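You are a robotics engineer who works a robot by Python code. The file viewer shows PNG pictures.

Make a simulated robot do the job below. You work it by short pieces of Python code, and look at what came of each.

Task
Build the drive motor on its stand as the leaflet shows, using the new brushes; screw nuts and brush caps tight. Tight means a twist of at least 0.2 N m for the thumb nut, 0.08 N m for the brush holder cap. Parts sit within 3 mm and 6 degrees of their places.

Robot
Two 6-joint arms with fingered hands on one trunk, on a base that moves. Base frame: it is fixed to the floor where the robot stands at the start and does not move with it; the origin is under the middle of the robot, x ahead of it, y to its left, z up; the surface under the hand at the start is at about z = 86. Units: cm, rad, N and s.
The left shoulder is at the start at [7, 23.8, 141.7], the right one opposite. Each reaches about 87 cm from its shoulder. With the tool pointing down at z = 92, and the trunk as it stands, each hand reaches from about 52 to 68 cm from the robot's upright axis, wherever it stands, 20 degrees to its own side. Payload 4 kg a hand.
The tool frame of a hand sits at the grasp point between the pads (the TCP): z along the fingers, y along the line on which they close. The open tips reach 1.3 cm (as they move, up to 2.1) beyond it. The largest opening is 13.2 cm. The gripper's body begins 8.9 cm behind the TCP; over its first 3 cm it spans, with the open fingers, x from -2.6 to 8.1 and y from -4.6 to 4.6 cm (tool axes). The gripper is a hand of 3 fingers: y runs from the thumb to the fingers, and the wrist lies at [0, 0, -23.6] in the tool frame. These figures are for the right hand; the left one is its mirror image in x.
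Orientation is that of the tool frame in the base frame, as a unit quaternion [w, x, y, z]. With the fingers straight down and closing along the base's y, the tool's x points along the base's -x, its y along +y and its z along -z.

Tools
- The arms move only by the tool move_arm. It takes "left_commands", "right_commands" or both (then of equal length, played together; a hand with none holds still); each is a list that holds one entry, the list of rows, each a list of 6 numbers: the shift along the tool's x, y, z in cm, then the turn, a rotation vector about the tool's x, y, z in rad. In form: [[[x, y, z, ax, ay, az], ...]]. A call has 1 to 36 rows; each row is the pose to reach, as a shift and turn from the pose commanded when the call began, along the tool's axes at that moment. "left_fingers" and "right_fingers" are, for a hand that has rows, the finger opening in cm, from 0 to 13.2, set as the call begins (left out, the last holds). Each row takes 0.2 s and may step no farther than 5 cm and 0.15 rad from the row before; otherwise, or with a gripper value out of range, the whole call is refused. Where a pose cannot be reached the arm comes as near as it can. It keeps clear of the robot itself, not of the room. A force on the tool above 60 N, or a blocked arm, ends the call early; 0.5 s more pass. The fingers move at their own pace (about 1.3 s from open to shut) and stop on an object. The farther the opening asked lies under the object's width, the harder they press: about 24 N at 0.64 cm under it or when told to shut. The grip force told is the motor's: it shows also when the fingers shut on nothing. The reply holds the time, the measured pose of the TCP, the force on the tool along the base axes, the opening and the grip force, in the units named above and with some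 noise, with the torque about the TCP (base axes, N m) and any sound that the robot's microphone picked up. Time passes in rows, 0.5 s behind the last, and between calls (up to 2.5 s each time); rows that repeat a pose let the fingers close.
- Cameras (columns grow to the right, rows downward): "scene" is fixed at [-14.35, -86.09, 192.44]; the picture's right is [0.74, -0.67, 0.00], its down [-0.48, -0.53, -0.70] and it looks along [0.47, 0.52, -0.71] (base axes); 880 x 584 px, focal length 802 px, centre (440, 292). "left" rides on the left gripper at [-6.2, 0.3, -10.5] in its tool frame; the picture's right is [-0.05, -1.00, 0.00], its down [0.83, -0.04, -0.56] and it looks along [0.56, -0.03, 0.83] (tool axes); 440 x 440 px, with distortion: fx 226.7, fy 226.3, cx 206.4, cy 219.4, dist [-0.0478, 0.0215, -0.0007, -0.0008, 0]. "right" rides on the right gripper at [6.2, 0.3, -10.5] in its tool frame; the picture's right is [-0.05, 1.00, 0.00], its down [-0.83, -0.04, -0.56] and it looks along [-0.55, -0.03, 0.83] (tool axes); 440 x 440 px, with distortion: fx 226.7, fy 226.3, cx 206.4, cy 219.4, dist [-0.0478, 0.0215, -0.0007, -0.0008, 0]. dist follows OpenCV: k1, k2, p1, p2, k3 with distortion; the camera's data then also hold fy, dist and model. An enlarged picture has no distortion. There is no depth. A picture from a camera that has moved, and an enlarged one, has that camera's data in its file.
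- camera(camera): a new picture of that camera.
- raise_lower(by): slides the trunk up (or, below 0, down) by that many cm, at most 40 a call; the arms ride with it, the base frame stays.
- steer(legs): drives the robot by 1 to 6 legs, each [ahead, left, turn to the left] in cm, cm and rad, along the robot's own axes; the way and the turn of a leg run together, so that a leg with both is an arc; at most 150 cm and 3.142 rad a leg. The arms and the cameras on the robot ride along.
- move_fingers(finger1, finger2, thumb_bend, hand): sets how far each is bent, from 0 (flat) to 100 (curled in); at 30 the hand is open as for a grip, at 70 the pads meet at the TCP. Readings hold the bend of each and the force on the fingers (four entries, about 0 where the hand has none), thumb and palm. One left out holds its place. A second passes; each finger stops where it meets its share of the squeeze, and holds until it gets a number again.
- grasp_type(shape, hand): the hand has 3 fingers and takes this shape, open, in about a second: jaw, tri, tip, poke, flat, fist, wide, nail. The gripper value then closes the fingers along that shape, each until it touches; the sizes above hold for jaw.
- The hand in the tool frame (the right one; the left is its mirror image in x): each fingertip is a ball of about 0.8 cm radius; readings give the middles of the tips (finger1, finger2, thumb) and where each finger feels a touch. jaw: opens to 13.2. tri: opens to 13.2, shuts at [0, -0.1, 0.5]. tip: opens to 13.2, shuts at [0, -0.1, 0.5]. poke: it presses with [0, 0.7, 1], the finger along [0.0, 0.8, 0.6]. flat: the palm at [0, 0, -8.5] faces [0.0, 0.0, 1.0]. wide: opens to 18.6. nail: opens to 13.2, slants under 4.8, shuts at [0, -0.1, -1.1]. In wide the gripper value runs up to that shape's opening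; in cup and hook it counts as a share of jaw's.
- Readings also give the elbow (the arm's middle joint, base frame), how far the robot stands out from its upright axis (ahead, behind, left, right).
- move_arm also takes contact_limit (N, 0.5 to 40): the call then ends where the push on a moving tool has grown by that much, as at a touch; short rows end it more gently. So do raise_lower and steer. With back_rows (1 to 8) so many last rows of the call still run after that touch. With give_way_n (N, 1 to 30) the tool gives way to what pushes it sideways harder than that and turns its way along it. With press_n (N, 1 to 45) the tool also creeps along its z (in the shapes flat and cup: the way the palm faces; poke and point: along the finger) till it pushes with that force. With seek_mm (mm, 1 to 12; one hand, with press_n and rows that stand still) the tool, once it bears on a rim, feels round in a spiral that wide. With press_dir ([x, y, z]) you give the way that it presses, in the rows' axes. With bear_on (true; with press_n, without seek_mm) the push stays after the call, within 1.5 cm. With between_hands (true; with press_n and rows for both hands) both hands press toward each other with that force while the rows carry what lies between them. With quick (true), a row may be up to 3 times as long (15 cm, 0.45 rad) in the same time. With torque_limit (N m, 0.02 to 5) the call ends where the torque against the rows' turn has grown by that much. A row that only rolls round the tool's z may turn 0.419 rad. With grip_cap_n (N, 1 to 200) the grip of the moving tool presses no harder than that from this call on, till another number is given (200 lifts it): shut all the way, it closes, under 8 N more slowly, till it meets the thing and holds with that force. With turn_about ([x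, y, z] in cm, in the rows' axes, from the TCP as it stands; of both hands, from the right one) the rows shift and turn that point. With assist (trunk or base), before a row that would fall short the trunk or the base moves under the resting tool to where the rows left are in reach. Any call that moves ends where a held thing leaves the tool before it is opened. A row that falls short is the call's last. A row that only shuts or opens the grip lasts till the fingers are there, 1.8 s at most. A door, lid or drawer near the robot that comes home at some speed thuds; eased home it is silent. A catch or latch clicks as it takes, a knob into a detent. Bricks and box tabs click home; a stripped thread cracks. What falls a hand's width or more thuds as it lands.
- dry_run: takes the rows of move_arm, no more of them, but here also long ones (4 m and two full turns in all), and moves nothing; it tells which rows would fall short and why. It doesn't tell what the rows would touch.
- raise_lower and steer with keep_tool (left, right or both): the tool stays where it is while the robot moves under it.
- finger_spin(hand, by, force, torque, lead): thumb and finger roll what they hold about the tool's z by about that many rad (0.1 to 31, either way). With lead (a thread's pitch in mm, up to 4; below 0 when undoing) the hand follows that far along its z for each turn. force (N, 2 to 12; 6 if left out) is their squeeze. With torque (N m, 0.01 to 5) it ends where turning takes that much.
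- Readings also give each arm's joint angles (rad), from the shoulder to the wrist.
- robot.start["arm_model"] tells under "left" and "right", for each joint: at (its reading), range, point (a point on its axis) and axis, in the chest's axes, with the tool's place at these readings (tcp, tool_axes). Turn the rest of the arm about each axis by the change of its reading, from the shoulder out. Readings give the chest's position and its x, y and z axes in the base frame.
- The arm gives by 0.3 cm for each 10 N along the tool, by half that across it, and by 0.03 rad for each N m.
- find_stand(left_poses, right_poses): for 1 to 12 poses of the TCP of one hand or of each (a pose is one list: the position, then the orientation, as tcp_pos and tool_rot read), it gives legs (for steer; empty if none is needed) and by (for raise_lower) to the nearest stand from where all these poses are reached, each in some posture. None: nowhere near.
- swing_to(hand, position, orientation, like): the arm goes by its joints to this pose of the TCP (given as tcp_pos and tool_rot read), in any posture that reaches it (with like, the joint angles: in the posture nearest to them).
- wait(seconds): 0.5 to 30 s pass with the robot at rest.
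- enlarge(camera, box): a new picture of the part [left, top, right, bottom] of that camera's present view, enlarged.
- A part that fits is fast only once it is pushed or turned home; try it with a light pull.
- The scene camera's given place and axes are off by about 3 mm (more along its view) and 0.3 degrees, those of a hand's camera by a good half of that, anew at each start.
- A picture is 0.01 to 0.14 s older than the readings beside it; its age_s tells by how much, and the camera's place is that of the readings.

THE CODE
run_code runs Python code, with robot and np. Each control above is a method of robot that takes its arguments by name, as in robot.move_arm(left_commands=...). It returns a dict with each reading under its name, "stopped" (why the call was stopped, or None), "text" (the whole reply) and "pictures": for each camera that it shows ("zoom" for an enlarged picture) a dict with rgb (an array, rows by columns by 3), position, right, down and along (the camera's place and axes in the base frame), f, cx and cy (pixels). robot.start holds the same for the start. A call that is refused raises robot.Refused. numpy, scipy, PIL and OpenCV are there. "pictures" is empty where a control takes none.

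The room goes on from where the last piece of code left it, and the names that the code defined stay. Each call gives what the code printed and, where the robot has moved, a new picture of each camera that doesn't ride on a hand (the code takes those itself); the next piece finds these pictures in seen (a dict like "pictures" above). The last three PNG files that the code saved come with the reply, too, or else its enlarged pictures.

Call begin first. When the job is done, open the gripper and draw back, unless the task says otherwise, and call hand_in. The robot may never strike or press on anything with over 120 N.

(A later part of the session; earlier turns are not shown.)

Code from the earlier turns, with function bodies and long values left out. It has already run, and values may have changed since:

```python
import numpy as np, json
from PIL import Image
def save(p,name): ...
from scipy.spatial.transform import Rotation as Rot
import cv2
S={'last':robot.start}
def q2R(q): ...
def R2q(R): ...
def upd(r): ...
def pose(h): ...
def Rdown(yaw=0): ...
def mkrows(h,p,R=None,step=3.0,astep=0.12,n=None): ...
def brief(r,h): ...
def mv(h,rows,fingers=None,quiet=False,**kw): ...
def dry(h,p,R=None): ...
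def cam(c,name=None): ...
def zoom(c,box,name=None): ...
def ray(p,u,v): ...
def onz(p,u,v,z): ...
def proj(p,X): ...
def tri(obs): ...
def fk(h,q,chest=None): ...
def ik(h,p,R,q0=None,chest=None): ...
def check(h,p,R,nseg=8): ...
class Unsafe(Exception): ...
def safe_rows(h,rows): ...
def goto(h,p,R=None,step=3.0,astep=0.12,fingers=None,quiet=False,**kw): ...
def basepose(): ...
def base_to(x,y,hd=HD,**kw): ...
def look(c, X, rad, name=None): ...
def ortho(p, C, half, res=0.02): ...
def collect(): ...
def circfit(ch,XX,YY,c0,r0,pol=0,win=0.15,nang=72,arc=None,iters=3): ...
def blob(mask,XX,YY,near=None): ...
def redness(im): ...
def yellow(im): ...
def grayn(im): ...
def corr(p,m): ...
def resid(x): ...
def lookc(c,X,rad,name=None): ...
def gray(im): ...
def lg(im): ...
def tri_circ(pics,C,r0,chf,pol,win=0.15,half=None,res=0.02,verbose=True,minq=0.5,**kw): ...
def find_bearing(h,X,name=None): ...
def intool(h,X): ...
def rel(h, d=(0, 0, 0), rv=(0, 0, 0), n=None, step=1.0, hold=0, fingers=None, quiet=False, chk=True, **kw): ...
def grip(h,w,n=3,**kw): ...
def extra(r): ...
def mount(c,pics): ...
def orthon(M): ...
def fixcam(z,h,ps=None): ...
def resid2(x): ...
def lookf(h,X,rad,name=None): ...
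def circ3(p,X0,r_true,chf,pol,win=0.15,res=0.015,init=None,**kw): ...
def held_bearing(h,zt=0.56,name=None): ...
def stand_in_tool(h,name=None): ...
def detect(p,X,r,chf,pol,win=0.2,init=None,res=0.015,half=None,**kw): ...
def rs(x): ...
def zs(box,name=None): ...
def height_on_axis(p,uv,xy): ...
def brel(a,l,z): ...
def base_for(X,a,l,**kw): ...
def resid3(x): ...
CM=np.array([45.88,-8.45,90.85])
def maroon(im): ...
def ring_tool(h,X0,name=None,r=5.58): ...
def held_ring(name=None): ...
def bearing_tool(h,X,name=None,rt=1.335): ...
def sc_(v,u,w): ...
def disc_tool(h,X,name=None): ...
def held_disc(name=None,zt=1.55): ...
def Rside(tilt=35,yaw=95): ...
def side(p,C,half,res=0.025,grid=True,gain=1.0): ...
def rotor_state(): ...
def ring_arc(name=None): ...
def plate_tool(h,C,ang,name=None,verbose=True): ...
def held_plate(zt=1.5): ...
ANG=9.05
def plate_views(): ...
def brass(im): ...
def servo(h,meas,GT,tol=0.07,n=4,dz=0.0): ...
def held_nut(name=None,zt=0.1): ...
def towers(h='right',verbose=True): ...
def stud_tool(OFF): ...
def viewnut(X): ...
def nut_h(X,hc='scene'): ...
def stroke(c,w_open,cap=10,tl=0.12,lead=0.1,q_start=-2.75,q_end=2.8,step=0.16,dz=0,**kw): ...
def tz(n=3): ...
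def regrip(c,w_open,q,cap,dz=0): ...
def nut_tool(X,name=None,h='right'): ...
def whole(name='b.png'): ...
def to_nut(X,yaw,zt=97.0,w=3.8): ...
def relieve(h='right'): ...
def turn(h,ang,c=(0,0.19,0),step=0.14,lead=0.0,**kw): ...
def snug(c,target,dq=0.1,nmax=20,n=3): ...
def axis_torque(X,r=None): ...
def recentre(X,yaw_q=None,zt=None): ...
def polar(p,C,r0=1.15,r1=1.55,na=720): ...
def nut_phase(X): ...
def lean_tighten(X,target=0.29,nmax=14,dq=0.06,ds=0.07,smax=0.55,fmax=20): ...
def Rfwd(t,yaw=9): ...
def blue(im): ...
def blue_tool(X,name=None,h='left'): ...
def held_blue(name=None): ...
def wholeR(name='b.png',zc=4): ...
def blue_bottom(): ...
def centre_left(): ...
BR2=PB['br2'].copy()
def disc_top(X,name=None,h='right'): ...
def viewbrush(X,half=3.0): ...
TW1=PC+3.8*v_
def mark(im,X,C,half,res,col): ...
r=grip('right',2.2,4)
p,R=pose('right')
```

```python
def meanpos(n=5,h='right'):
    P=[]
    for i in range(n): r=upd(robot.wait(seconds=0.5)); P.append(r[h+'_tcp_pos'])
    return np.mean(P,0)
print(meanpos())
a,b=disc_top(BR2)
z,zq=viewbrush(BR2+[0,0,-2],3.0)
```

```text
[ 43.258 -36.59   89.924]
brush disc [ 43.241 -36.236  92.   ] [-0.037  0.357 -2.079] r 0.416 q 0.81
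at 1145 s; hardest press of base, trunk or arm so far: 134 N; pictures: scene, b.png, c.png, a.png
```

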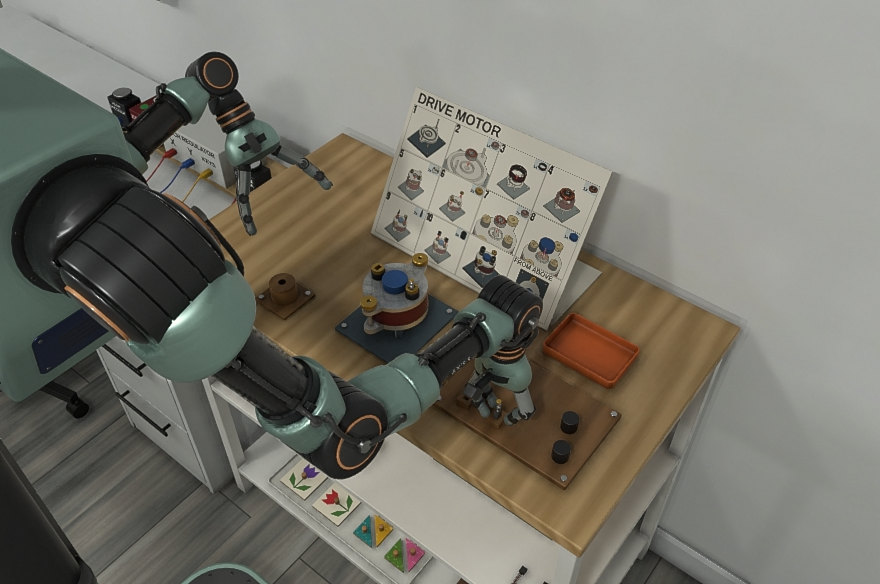

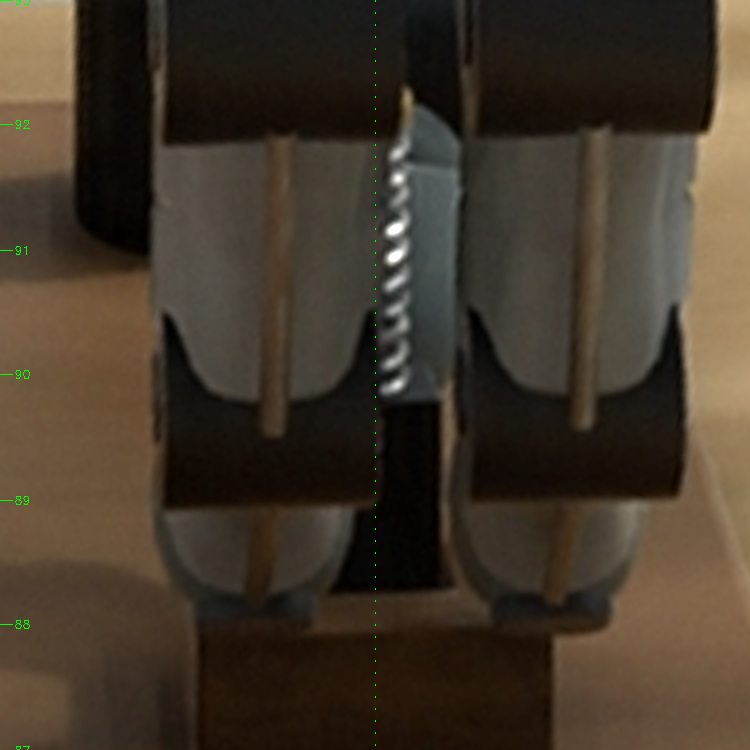

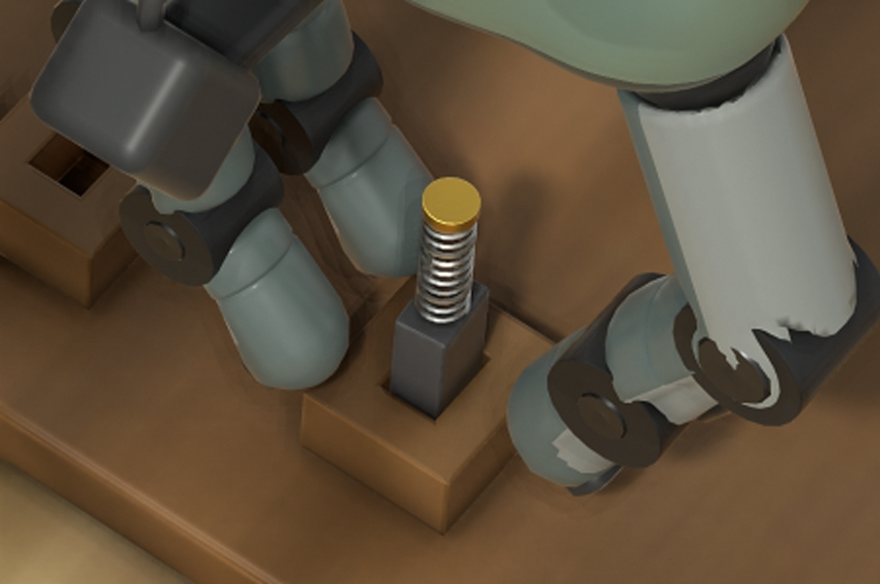

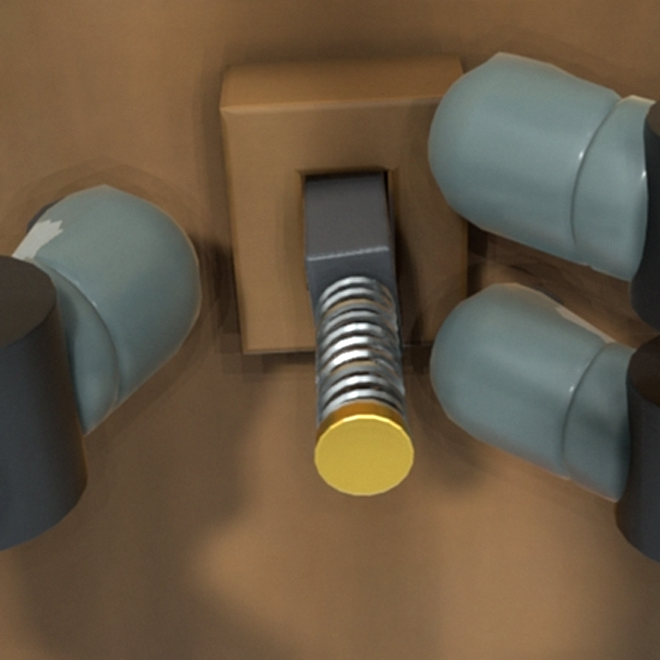

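```python
p,R=pose('right')
rel('right',R@np.array([-0.17,0,0])+[0,0,0.08])
a,b=disc_top(BR2)
z,zq=viewbrush(BR2+[0,0,-2],3.0)
```

```text
right t 1145.6 pos [43.4, -36.68, 90.07] rot [0.0, -0.078, 0.997, 0.001] F [0.0, 0.1, -0.4] T [0.01, 0.0, 0.04] w 2.2 g 0.0 stopped None
brush disc [ 43.316 -36.323  92.   ] [ 0.027  0.369 -1.929] r 0.418 q 0.81
at 1146 s; hardest press of base, trunk or arm so far: 134 N; pictures: scene, b.png, c.png, a.png
```

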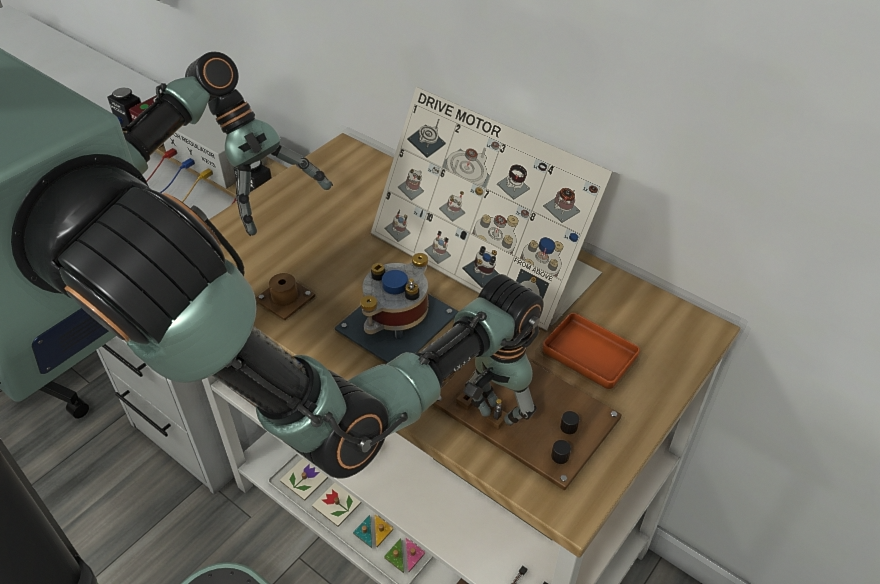

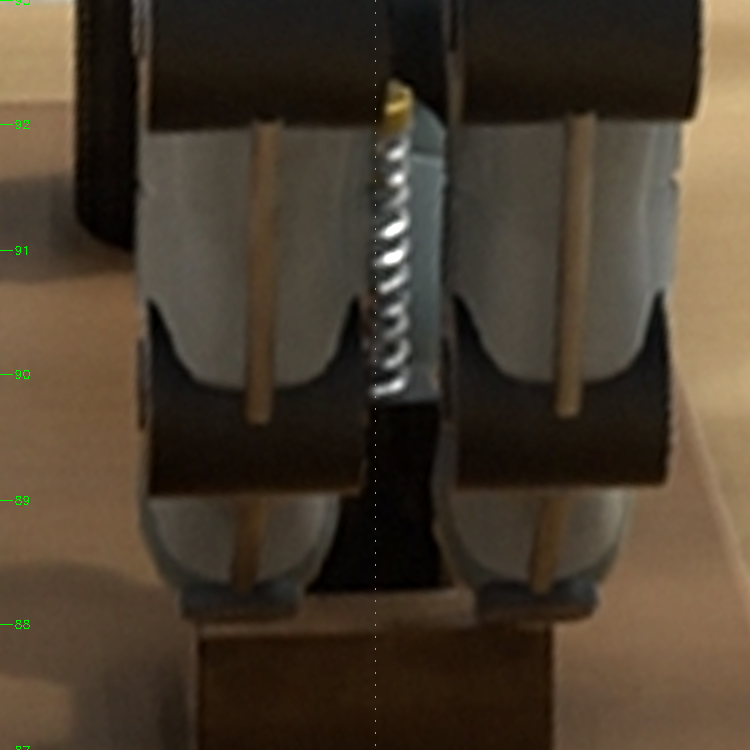

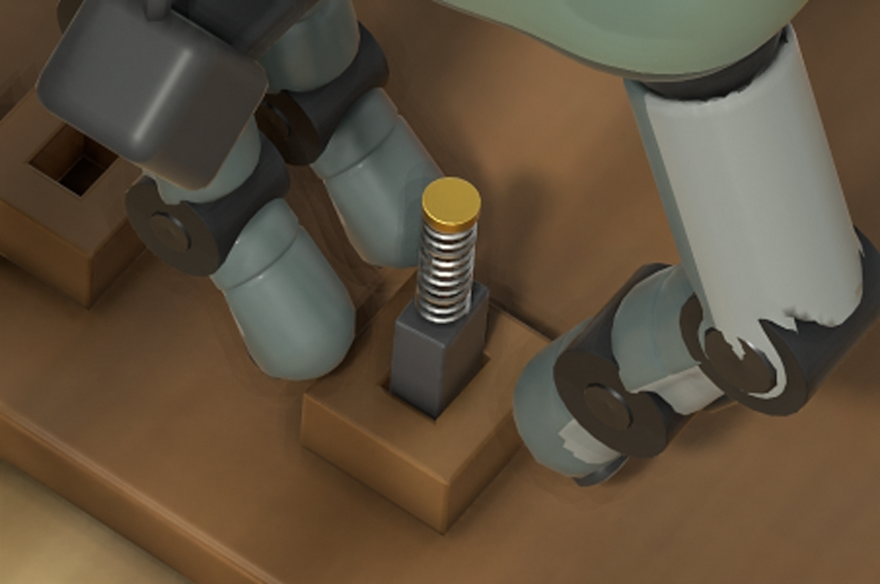

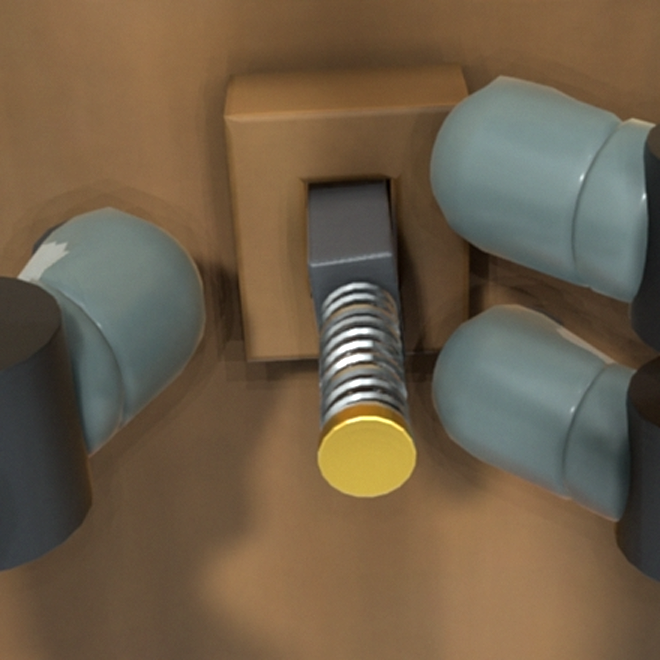

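```python
p,R=pose('right')
rel('right',R@np.array([-0.07,0.03,0]))
a,b=disc_top(BR2)
r=grip('right',0,5,grip_cap_n=4)
print(r.get('right_touch'))
z,zq=viewbrush(BR2+[0,0,-2],3.0)
```

```text
right t 1146.2 pos [43.48, -36.55, 90.03] rot [-0.001, -0.078, 0.997, 0.0] F [-0.7, -0.7, 0.3] T [0.01, 0.02, 0.01] w 2.2 g 0.2 stopped None
brush disc [ 43.303 -36.227  92.   ] [ 0.128  0.347 -1.97 ] r 0.419 q 0.81
right t 1148.4 pos [43.48, -36.54, 90.05] rot [0.0, -0.078, 0.997, 0.001] F [-0.9, 1.0, -0.4] T [0.02, 0.02, -0.02] w 0.13 g 3.3 stopped None
   tips [[1.25, 0.88, 0.61], [-1.16, 0.93, 0.43], [-0.05, -1.04, 0.41]] ff [2.8, 1.6, 0.0, 0.0, 2.8, 0.1]
[[0.64, 0.65, 0.57], [-0.59, 0.63, 0.47], [0.04, -0.13, 0.32]]
at 1148 s; hardest press of base, trunk or arm so far: 134 N; pictures: scene, b.png, c.png, a.png
```

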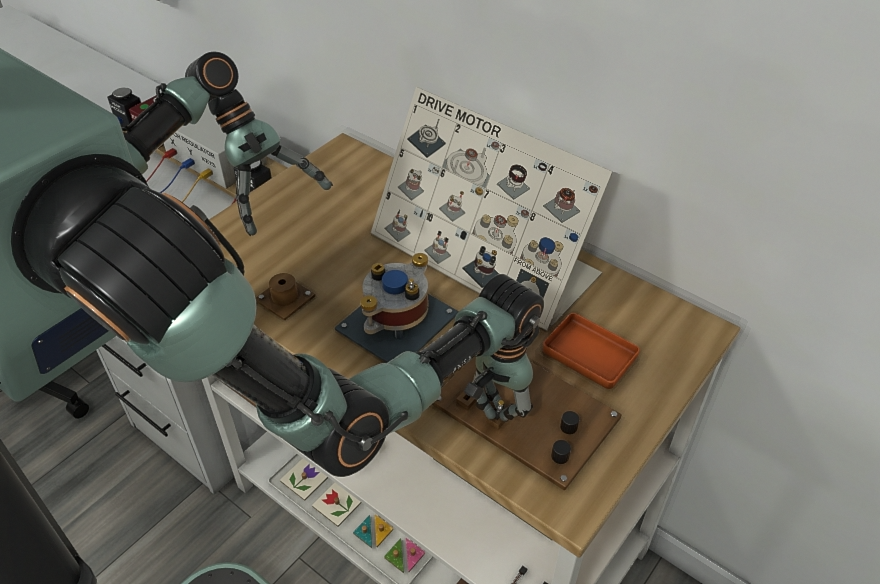

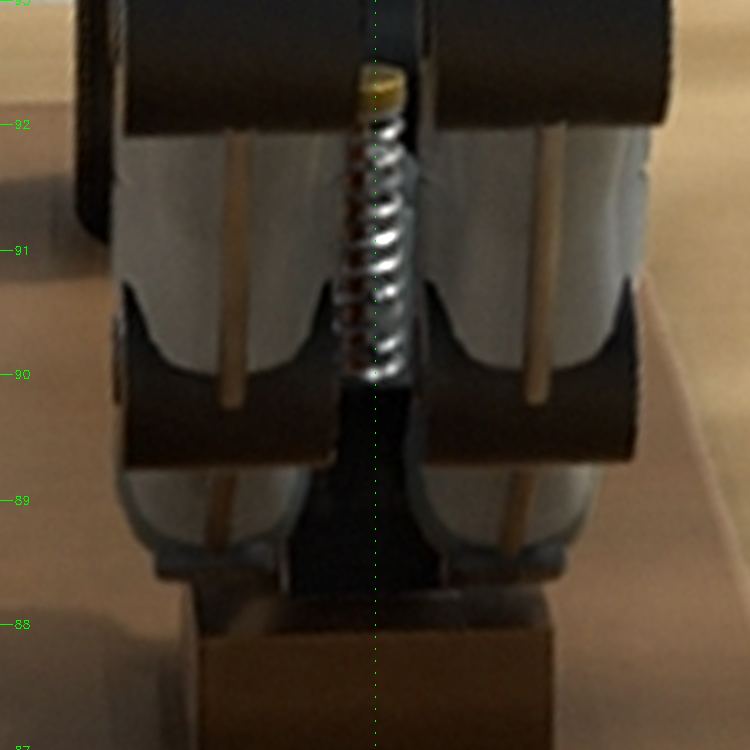

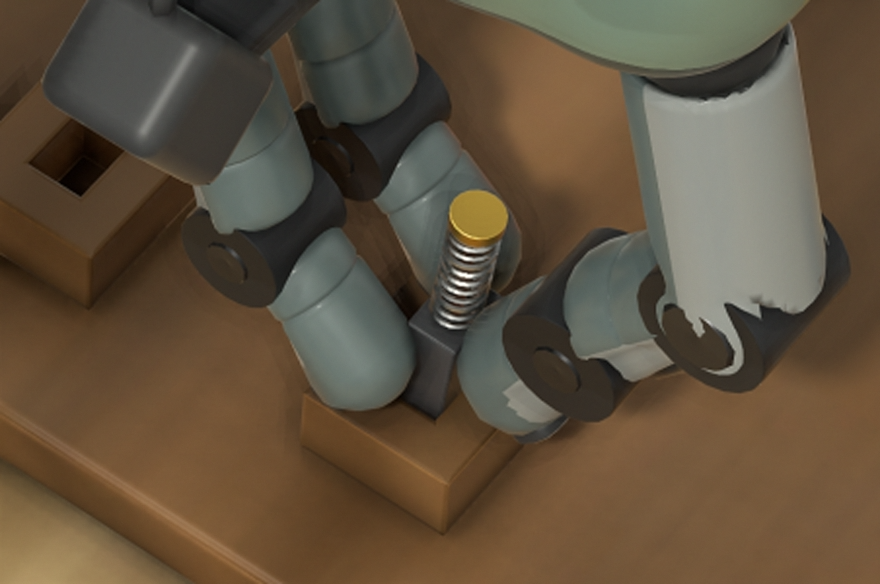

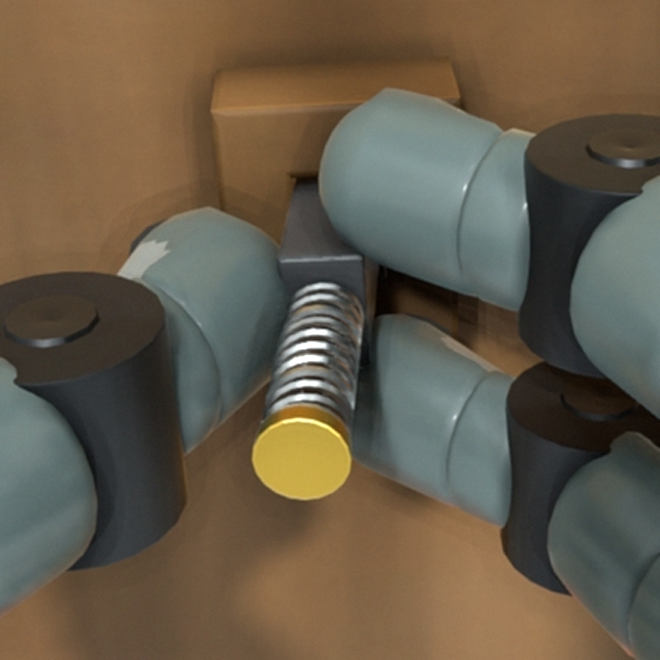

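```python
p,R=pose('right')
r=rel('right',R@np.array([0,0.2,0]),n=3)
print(r.get('right_touch'),r['right_fingertips'],r['right_finger forces'])
a,b=disc_top(BR2)
z,zq=viewbrush(BR2+[0,0,-2],3.0)
```

```text
right t 1149.3 pos [43.48, -36.47, 90.15] rot [0.0, -0.078, 0.997, 0.0] F [0.4, -0.6, -0.7] T [0.02, 0.03, 0.01] w 0.11 g 3.5 stopped None
[[0.68, 0.55, 0.62], [-0.47, 0.6, 0.45], [-0.04, -0.25, 0.49]] [[1.25, 0.88, 0.61], [-1.15, 0.79, 0.54], [-0.05, -1.04, 0.41]] [2.9, 1.4, 0.0, 0.1, 2.9, 0.0]
brush disc [ 43.47  -36.338  92.   ] [-0.011  0.132 -1.85 ] r 0.426 q 0.83
at 1149 s; hardest press of base, trunk or arm so far: 134 N; pictures: scene, b.png, c.png, a.png
```

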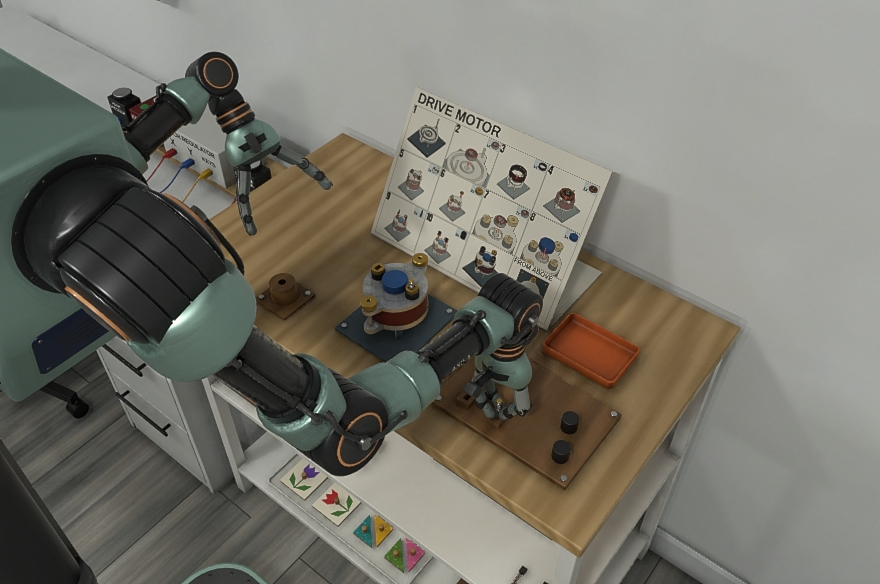

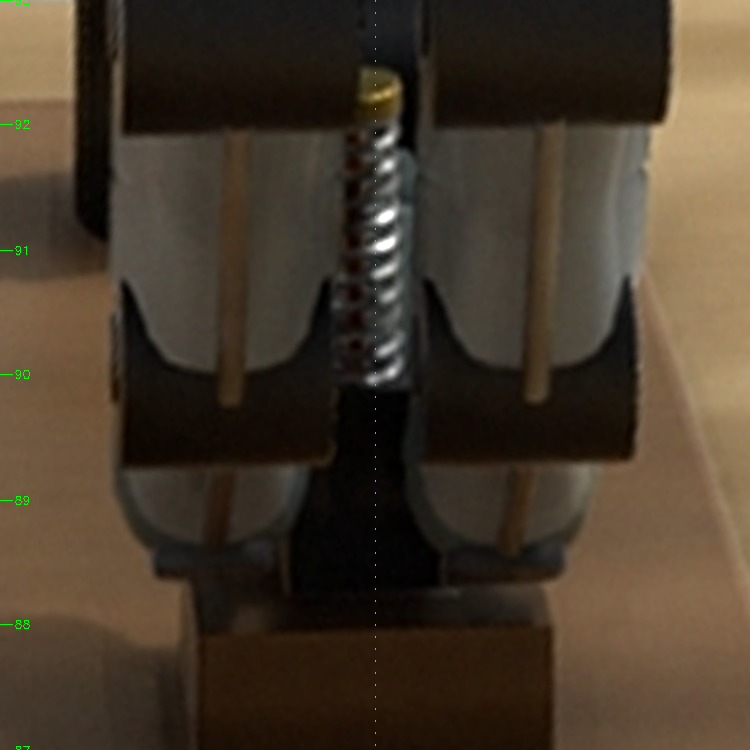

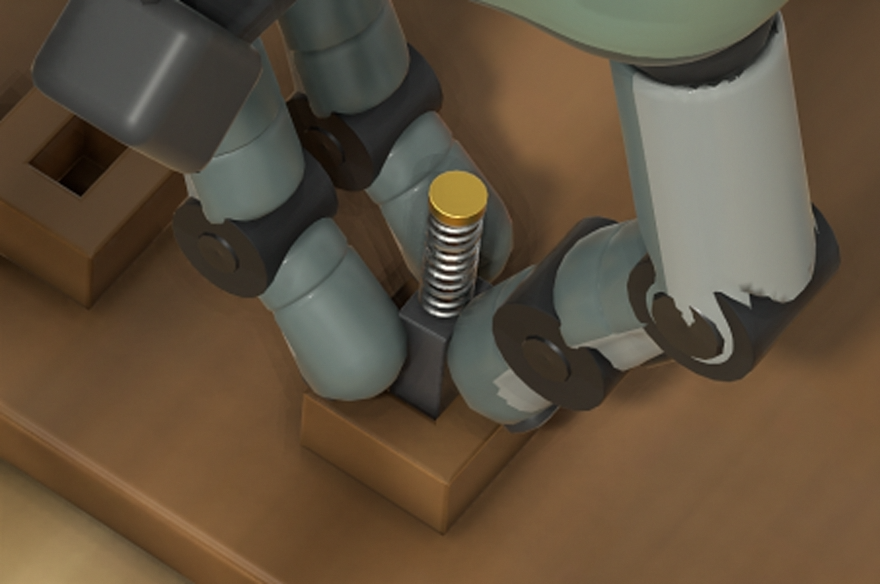

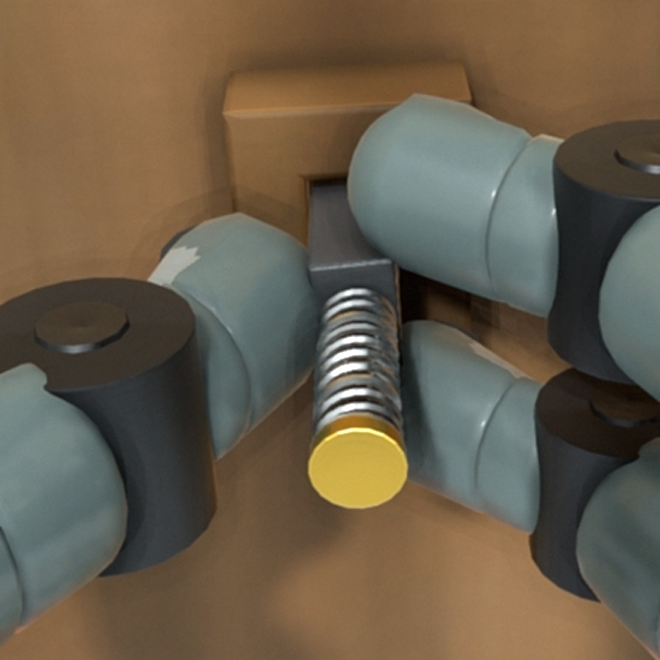

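```python
r=rel('right',[0,0,3.0],step=0.15)
print(r.get('right_touch'),r['right_fingertips'],r['right_finger forces'])
p,R=pose('right')
z,zq=viewbrush(p+[0,0,-0.5],3.0)
```

```text
right t 1153.7 pos [43.49, -36.33, 93.24] rot [0.0, -0.078, 0.997, 0.001] F [-0.1, -0.7, 0.8] T [-0.01, 0.01, -0.02] w 0.1 g 2.7 stopped None
[[0.71, 0.49, 0.58], [-0.47, 0.58, 0.55], [0.02, -0.12, 0.46]] [[1.25, 0.88, 0.61], [-1.15, 0.79, 0.54], [-0.05, -1.04, 0.41]] [2.9, 1.4, 0.0, 0.0, 2.8, 0.1]
at 1154 s; hardest press of base, trunk or arm so far: 134 N; pictures: scene, b.png, c.png, a.png
```

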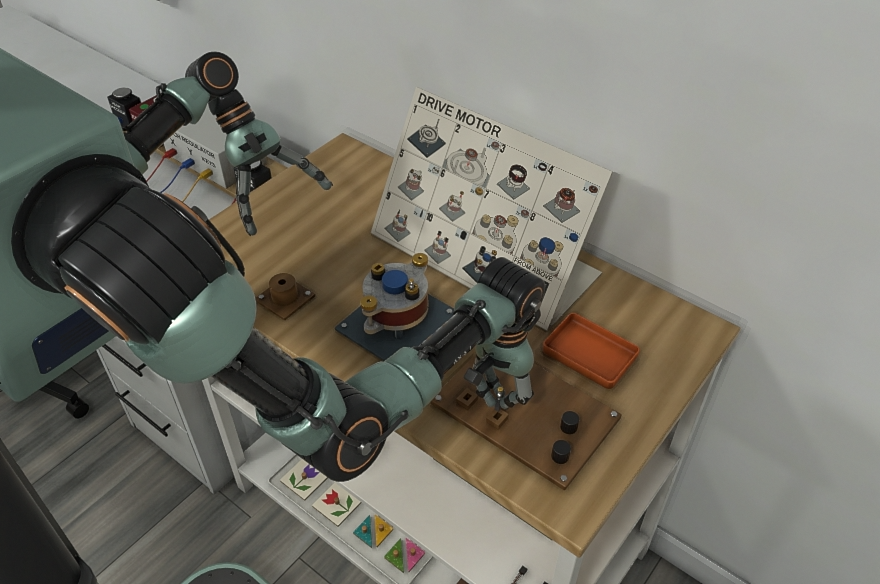

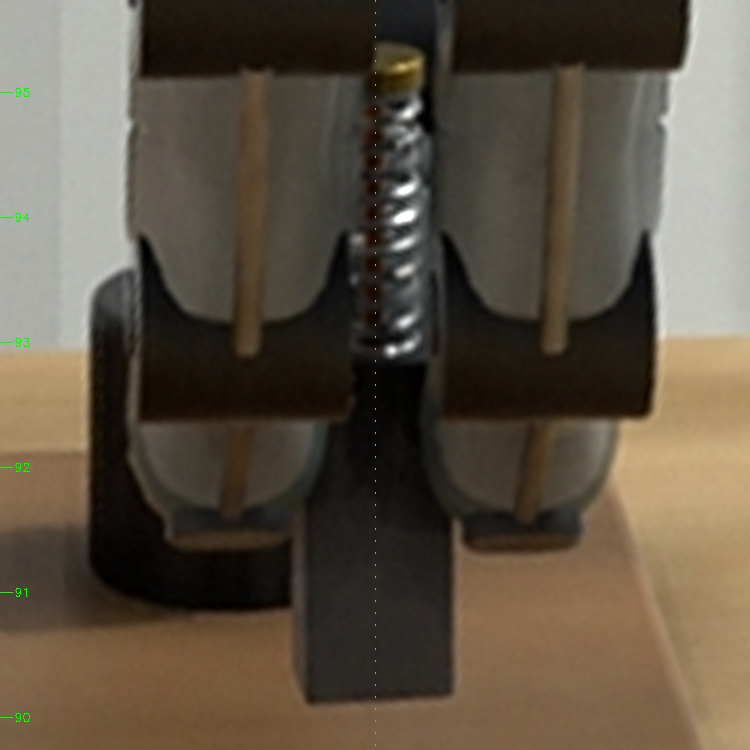

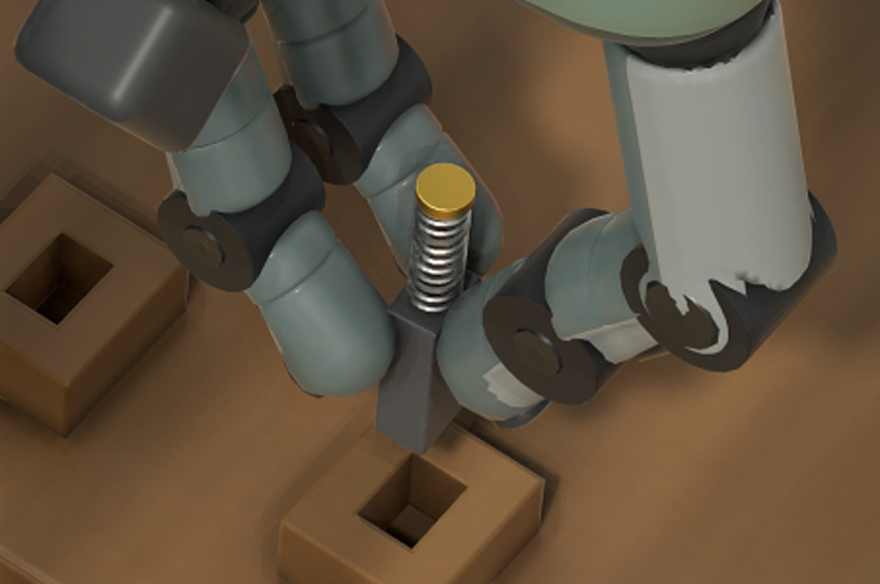

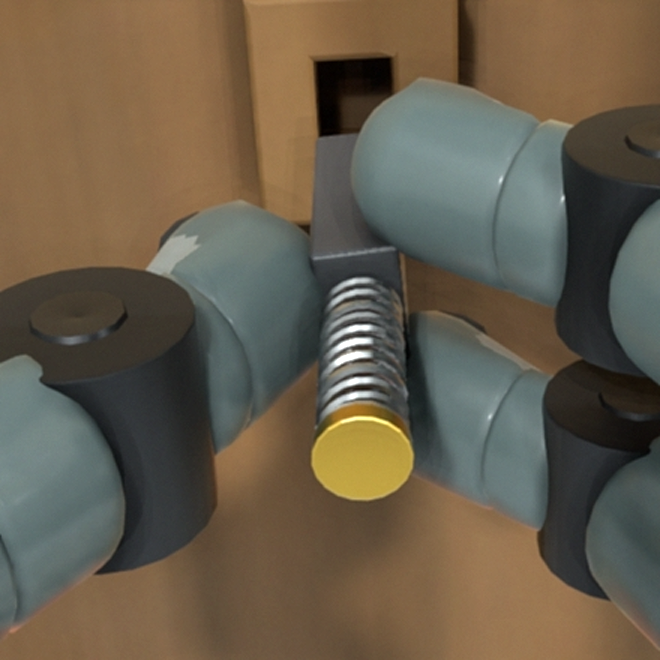

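```python
p,R=pose('right')
Ct=p+R@np.array([0,0.2,0.33])
z=lookf('right',Ct,2.0)
# ortho in tool axes
def ortho_t(z,C,R,half,res):
    n=int(2*half/res); g=(np.arange(n)-(n-1)/2)*res
    P=C+(-g)[:,None,None]*R[:,0]+g[None,:,None]*R[:,1]
    uv=proj(z,P.reshape(-1,3)).astype(np.float32)
    return cv2.remap(np.asarray(z['rgb']).astype(np.uint8),uv[:,0].reshape(n,n),uv[:,1].reshape(n,n),cv2.INTER_CUBIC)
imt=np.clip(ortho_t(z,Ct,R,1.6,0.004)*2.2,0,255).astype(np.uint8)
rel('right',[0,0,4],step=0.5)
p,R=pose('right')
goto('right',p,Rdown(ANG-90),astep=0.1)
p,R=pose('right')
z,zq=viewbrush(p+[0,0,-0.5],3.0)
Image.fromarray(imt).save('a.png')
```

```text
right t 1155.6 pos [43.42, -36.34, 97.19] rot [0.0, -0.078, 0.997, 0.0] F [0.6, 0.7, 0.1] T [0.02, 0.01, 0.01] w 0.1 g 2.5 stopped None
right t 1159.2 pos [43.43, -36.44, 97.08] rot [-0.002, 0.649, 0.761, -0.001] F [1.2, 0.9, 0.0] T [-0.02, 0.0, -0.02] w 0.1 g 2.9 stopped None
at 1159 s; hardest press of base, trunk or arm so far: 134 N; pictures: scene, b.png, c.png, a.png
```

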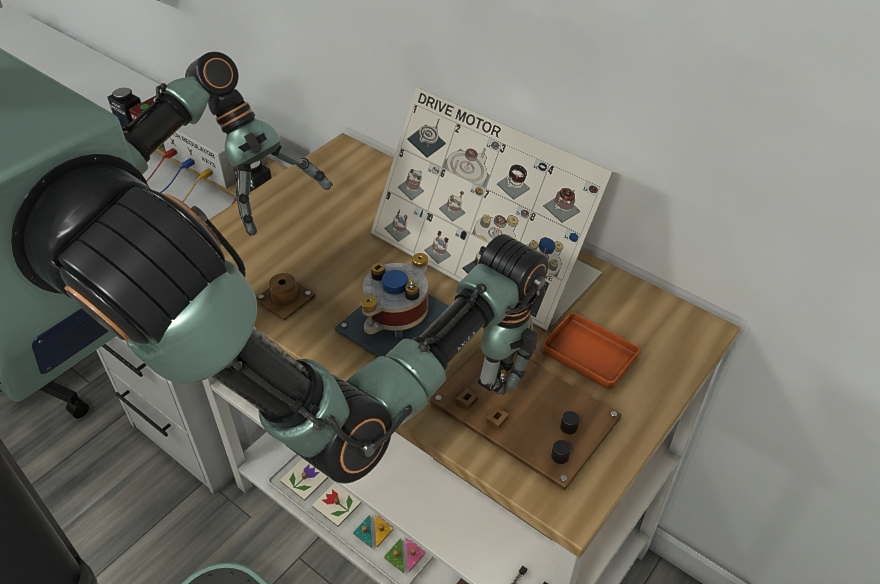

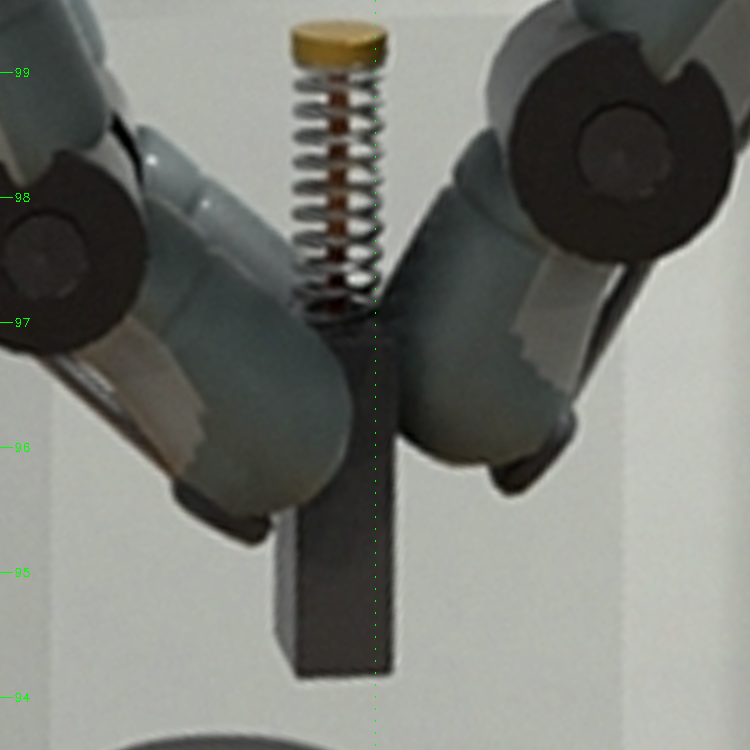

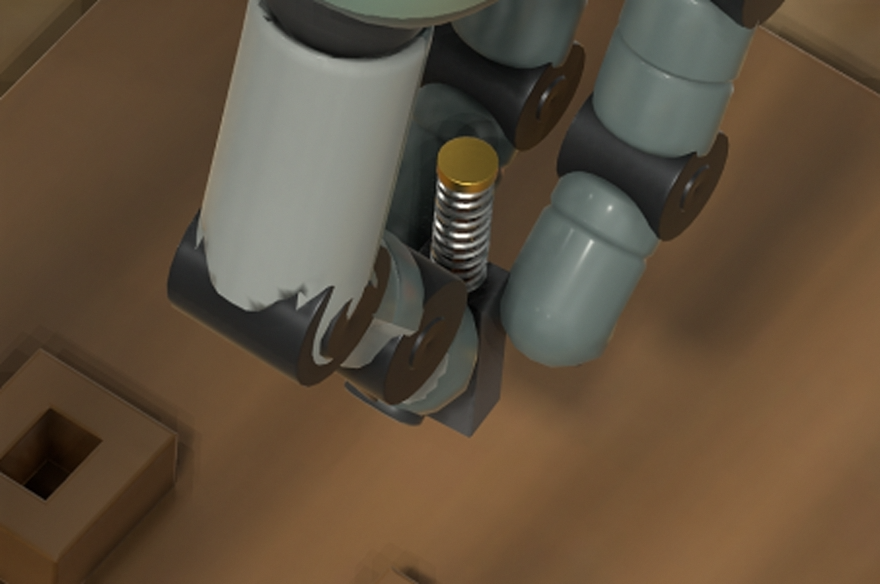

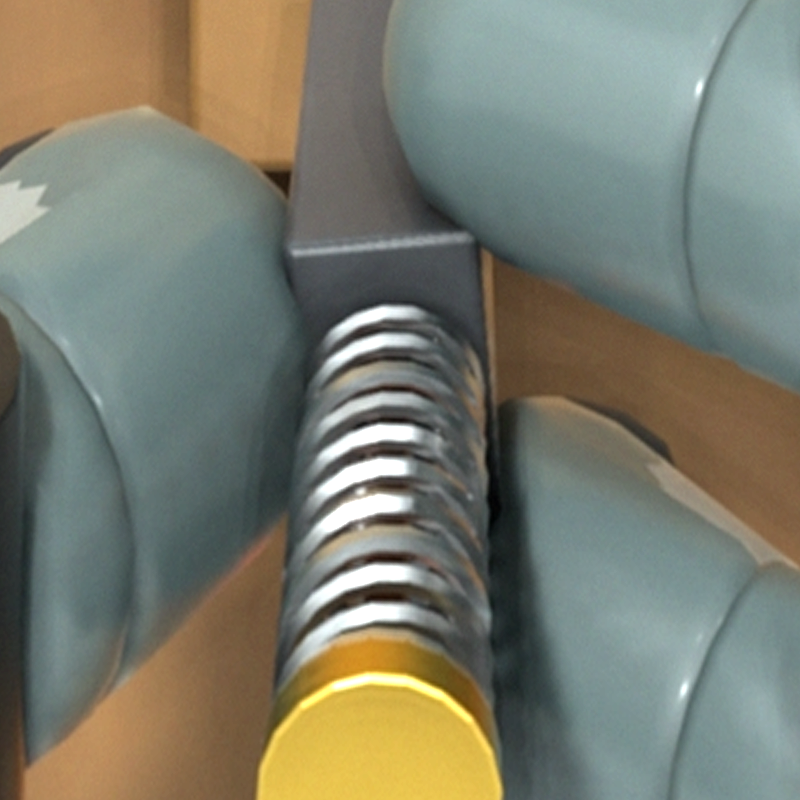

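```python
RB=Rdown(ANG-4.3)@Rot.from_rotvec([0.0,0,0]).as_matrix() if 'Rot' in globals() else Rdown(ANG-4.3)
p,R=pose('right')
goto('right',p,RB,astep=0.1)
rel('right',[0,0,104.5-pose('right')[0][2]],step=0.6)
base_for(CM,52,-27)
BB=np.array([0.0,0.25,3.0])
print(pose('right')[0],TW1,S['last'].get('right_touch'))
r=goto('right',TW1+[0,0,4.0]-RB@BB,RB,step=1.0)
r=rel('right',[0,0,-2.5],step=0.4)
z,zq=viewbrush(TW1+[0,0,0.8],3.0)
```

```text
right t 1162.5 pos [43.52, -36.34, 97.1] rot [0.001, -0.042, 0.999, -0.001] F [-0.1, -1.4, -0.3] T [0.01, 0.02, 0.03] w 0.1 g 3.7 stopped None
right t 1165.4 pos [43.44, -36.39, 104.4] rot [0.002, -0.041, 0.999, -0.001] F [0.5, 0.0, -0.6] T [0.03, 0.01, 0.02] w 0.1 g 2.6 stopped None
base [-9.83  10.69   0.152] [-10.4, 10.43, 0.15] stopped None L [39.34, 34.09, 105.99] R [44.35, -12.3, 104.43]
[ 44.35 -12.3  104.43] [45.202 -4.687 97.25 ] [[0.68, 0.5, 0.62], [-0.56, 0.53, 0.54], [0.05, -0.23, 0.43]]
right t 1169.9 pos [45.33, -4.94, 104.33] rot [0.001, -0.04, 0.999, -0.002] F [0.7, -0.2, -0.7] T [0.02, 0.02, 0.0] w 0.05 g 2.8 stopped None
right t 1171.5 pos [45.26, -5.04, 101.76] rot [0.001, -0.04, 0.999, -0.001] F [0.3, -0.5, -0.9] T [-0.01, -0.02, -0.02] w 0.02 g 2.7 stopped None
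at 1172 s; hardest press of base, trunk or arm so far: 134 N; pictures: scene, b.png, c.png, a.png
```

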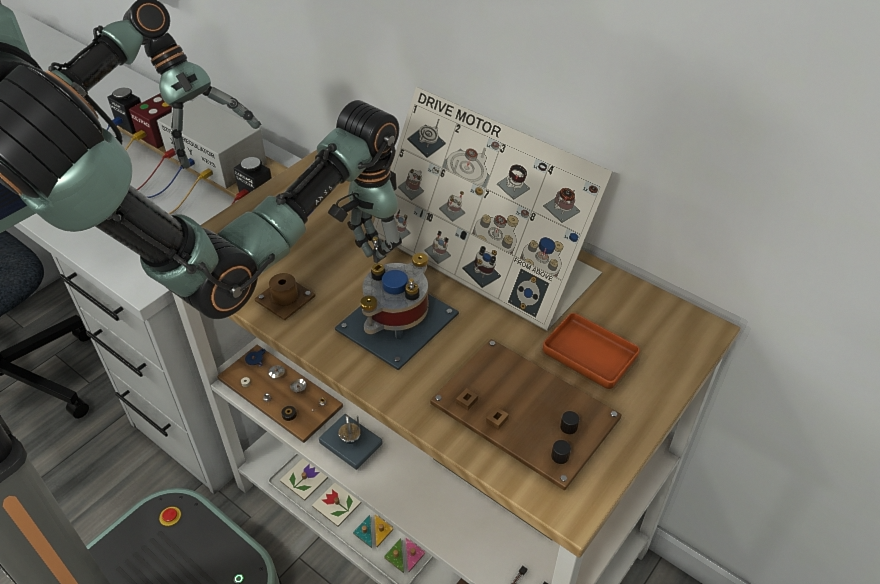

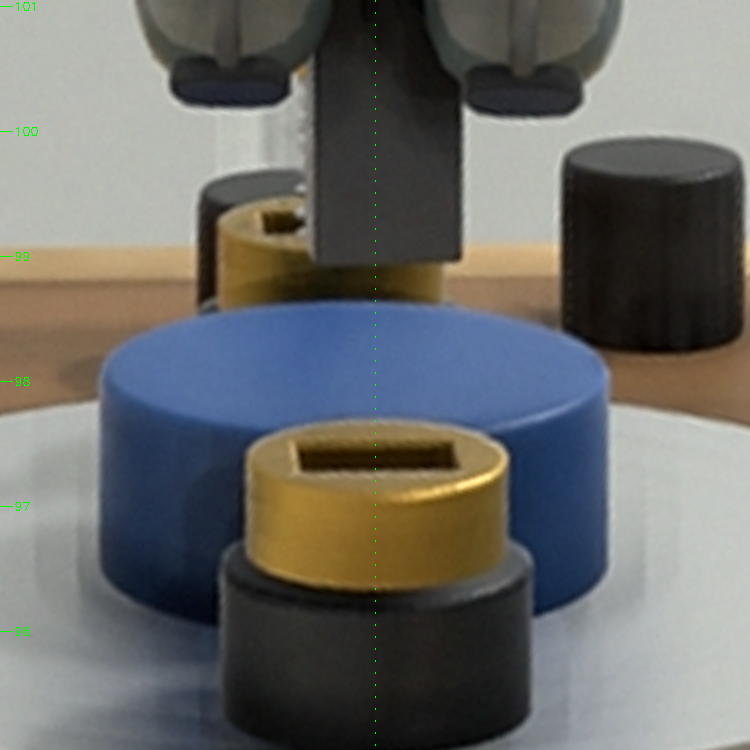

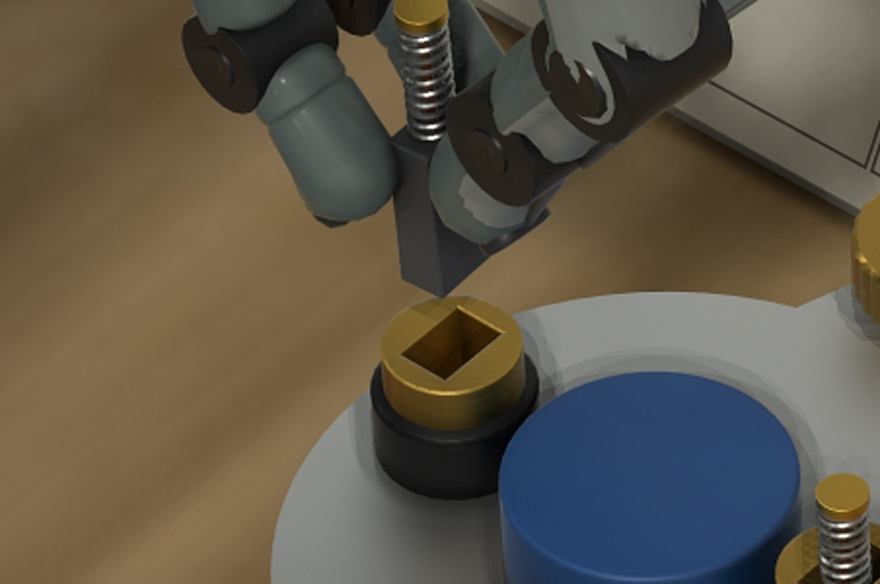

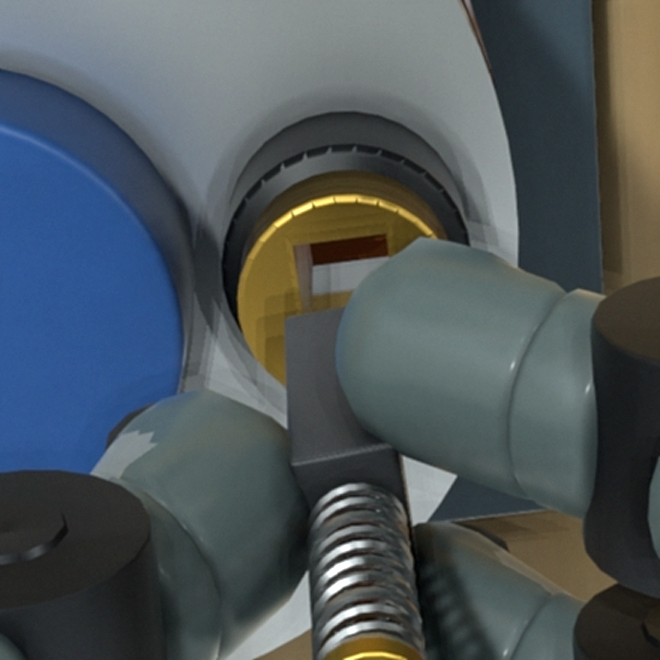

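```python
u=np.array([np.cos(np.radians(ANG)),np.sin(np.radians(ANG)),0]); v_=np.array([-u[1],u[0],0])
r=rel('right',0.06*u+0.12*v_+[0,0,-1.05],rv=[0,0,0.035],step=0.3)
print(r.get('right_touch'),r['right_fingertips'],r['right_finger forces'])
z,zq=viewbrush(TW1+[0,0,0.8],3.0)
```

```text
right t 1172.6 pos [45.38, -4.89, 100.72] rot [0.002, -0.024, 1.0, 0.001] F [0.4, 0.4, 0.7] T [0.01, 0.0, 0.01] w 0.02 g 2.8 stopped None
[[0.71, 0.46, 0.55], [-0.48, 0.73, 0.47], [0.13, -0.23, 0.39]] [[1.24, 0.92, 0.51], [-1.12, 0.8, 0.6], [-0.05, -1.04, 0.41]] [3.1, 1.4, 0.1, 0.0, 2.8, 0.1]
at 1173 s; hardest press of base, trunk or arm so far: 134 N; pictures: scene, b.png, c.png, a.png
```

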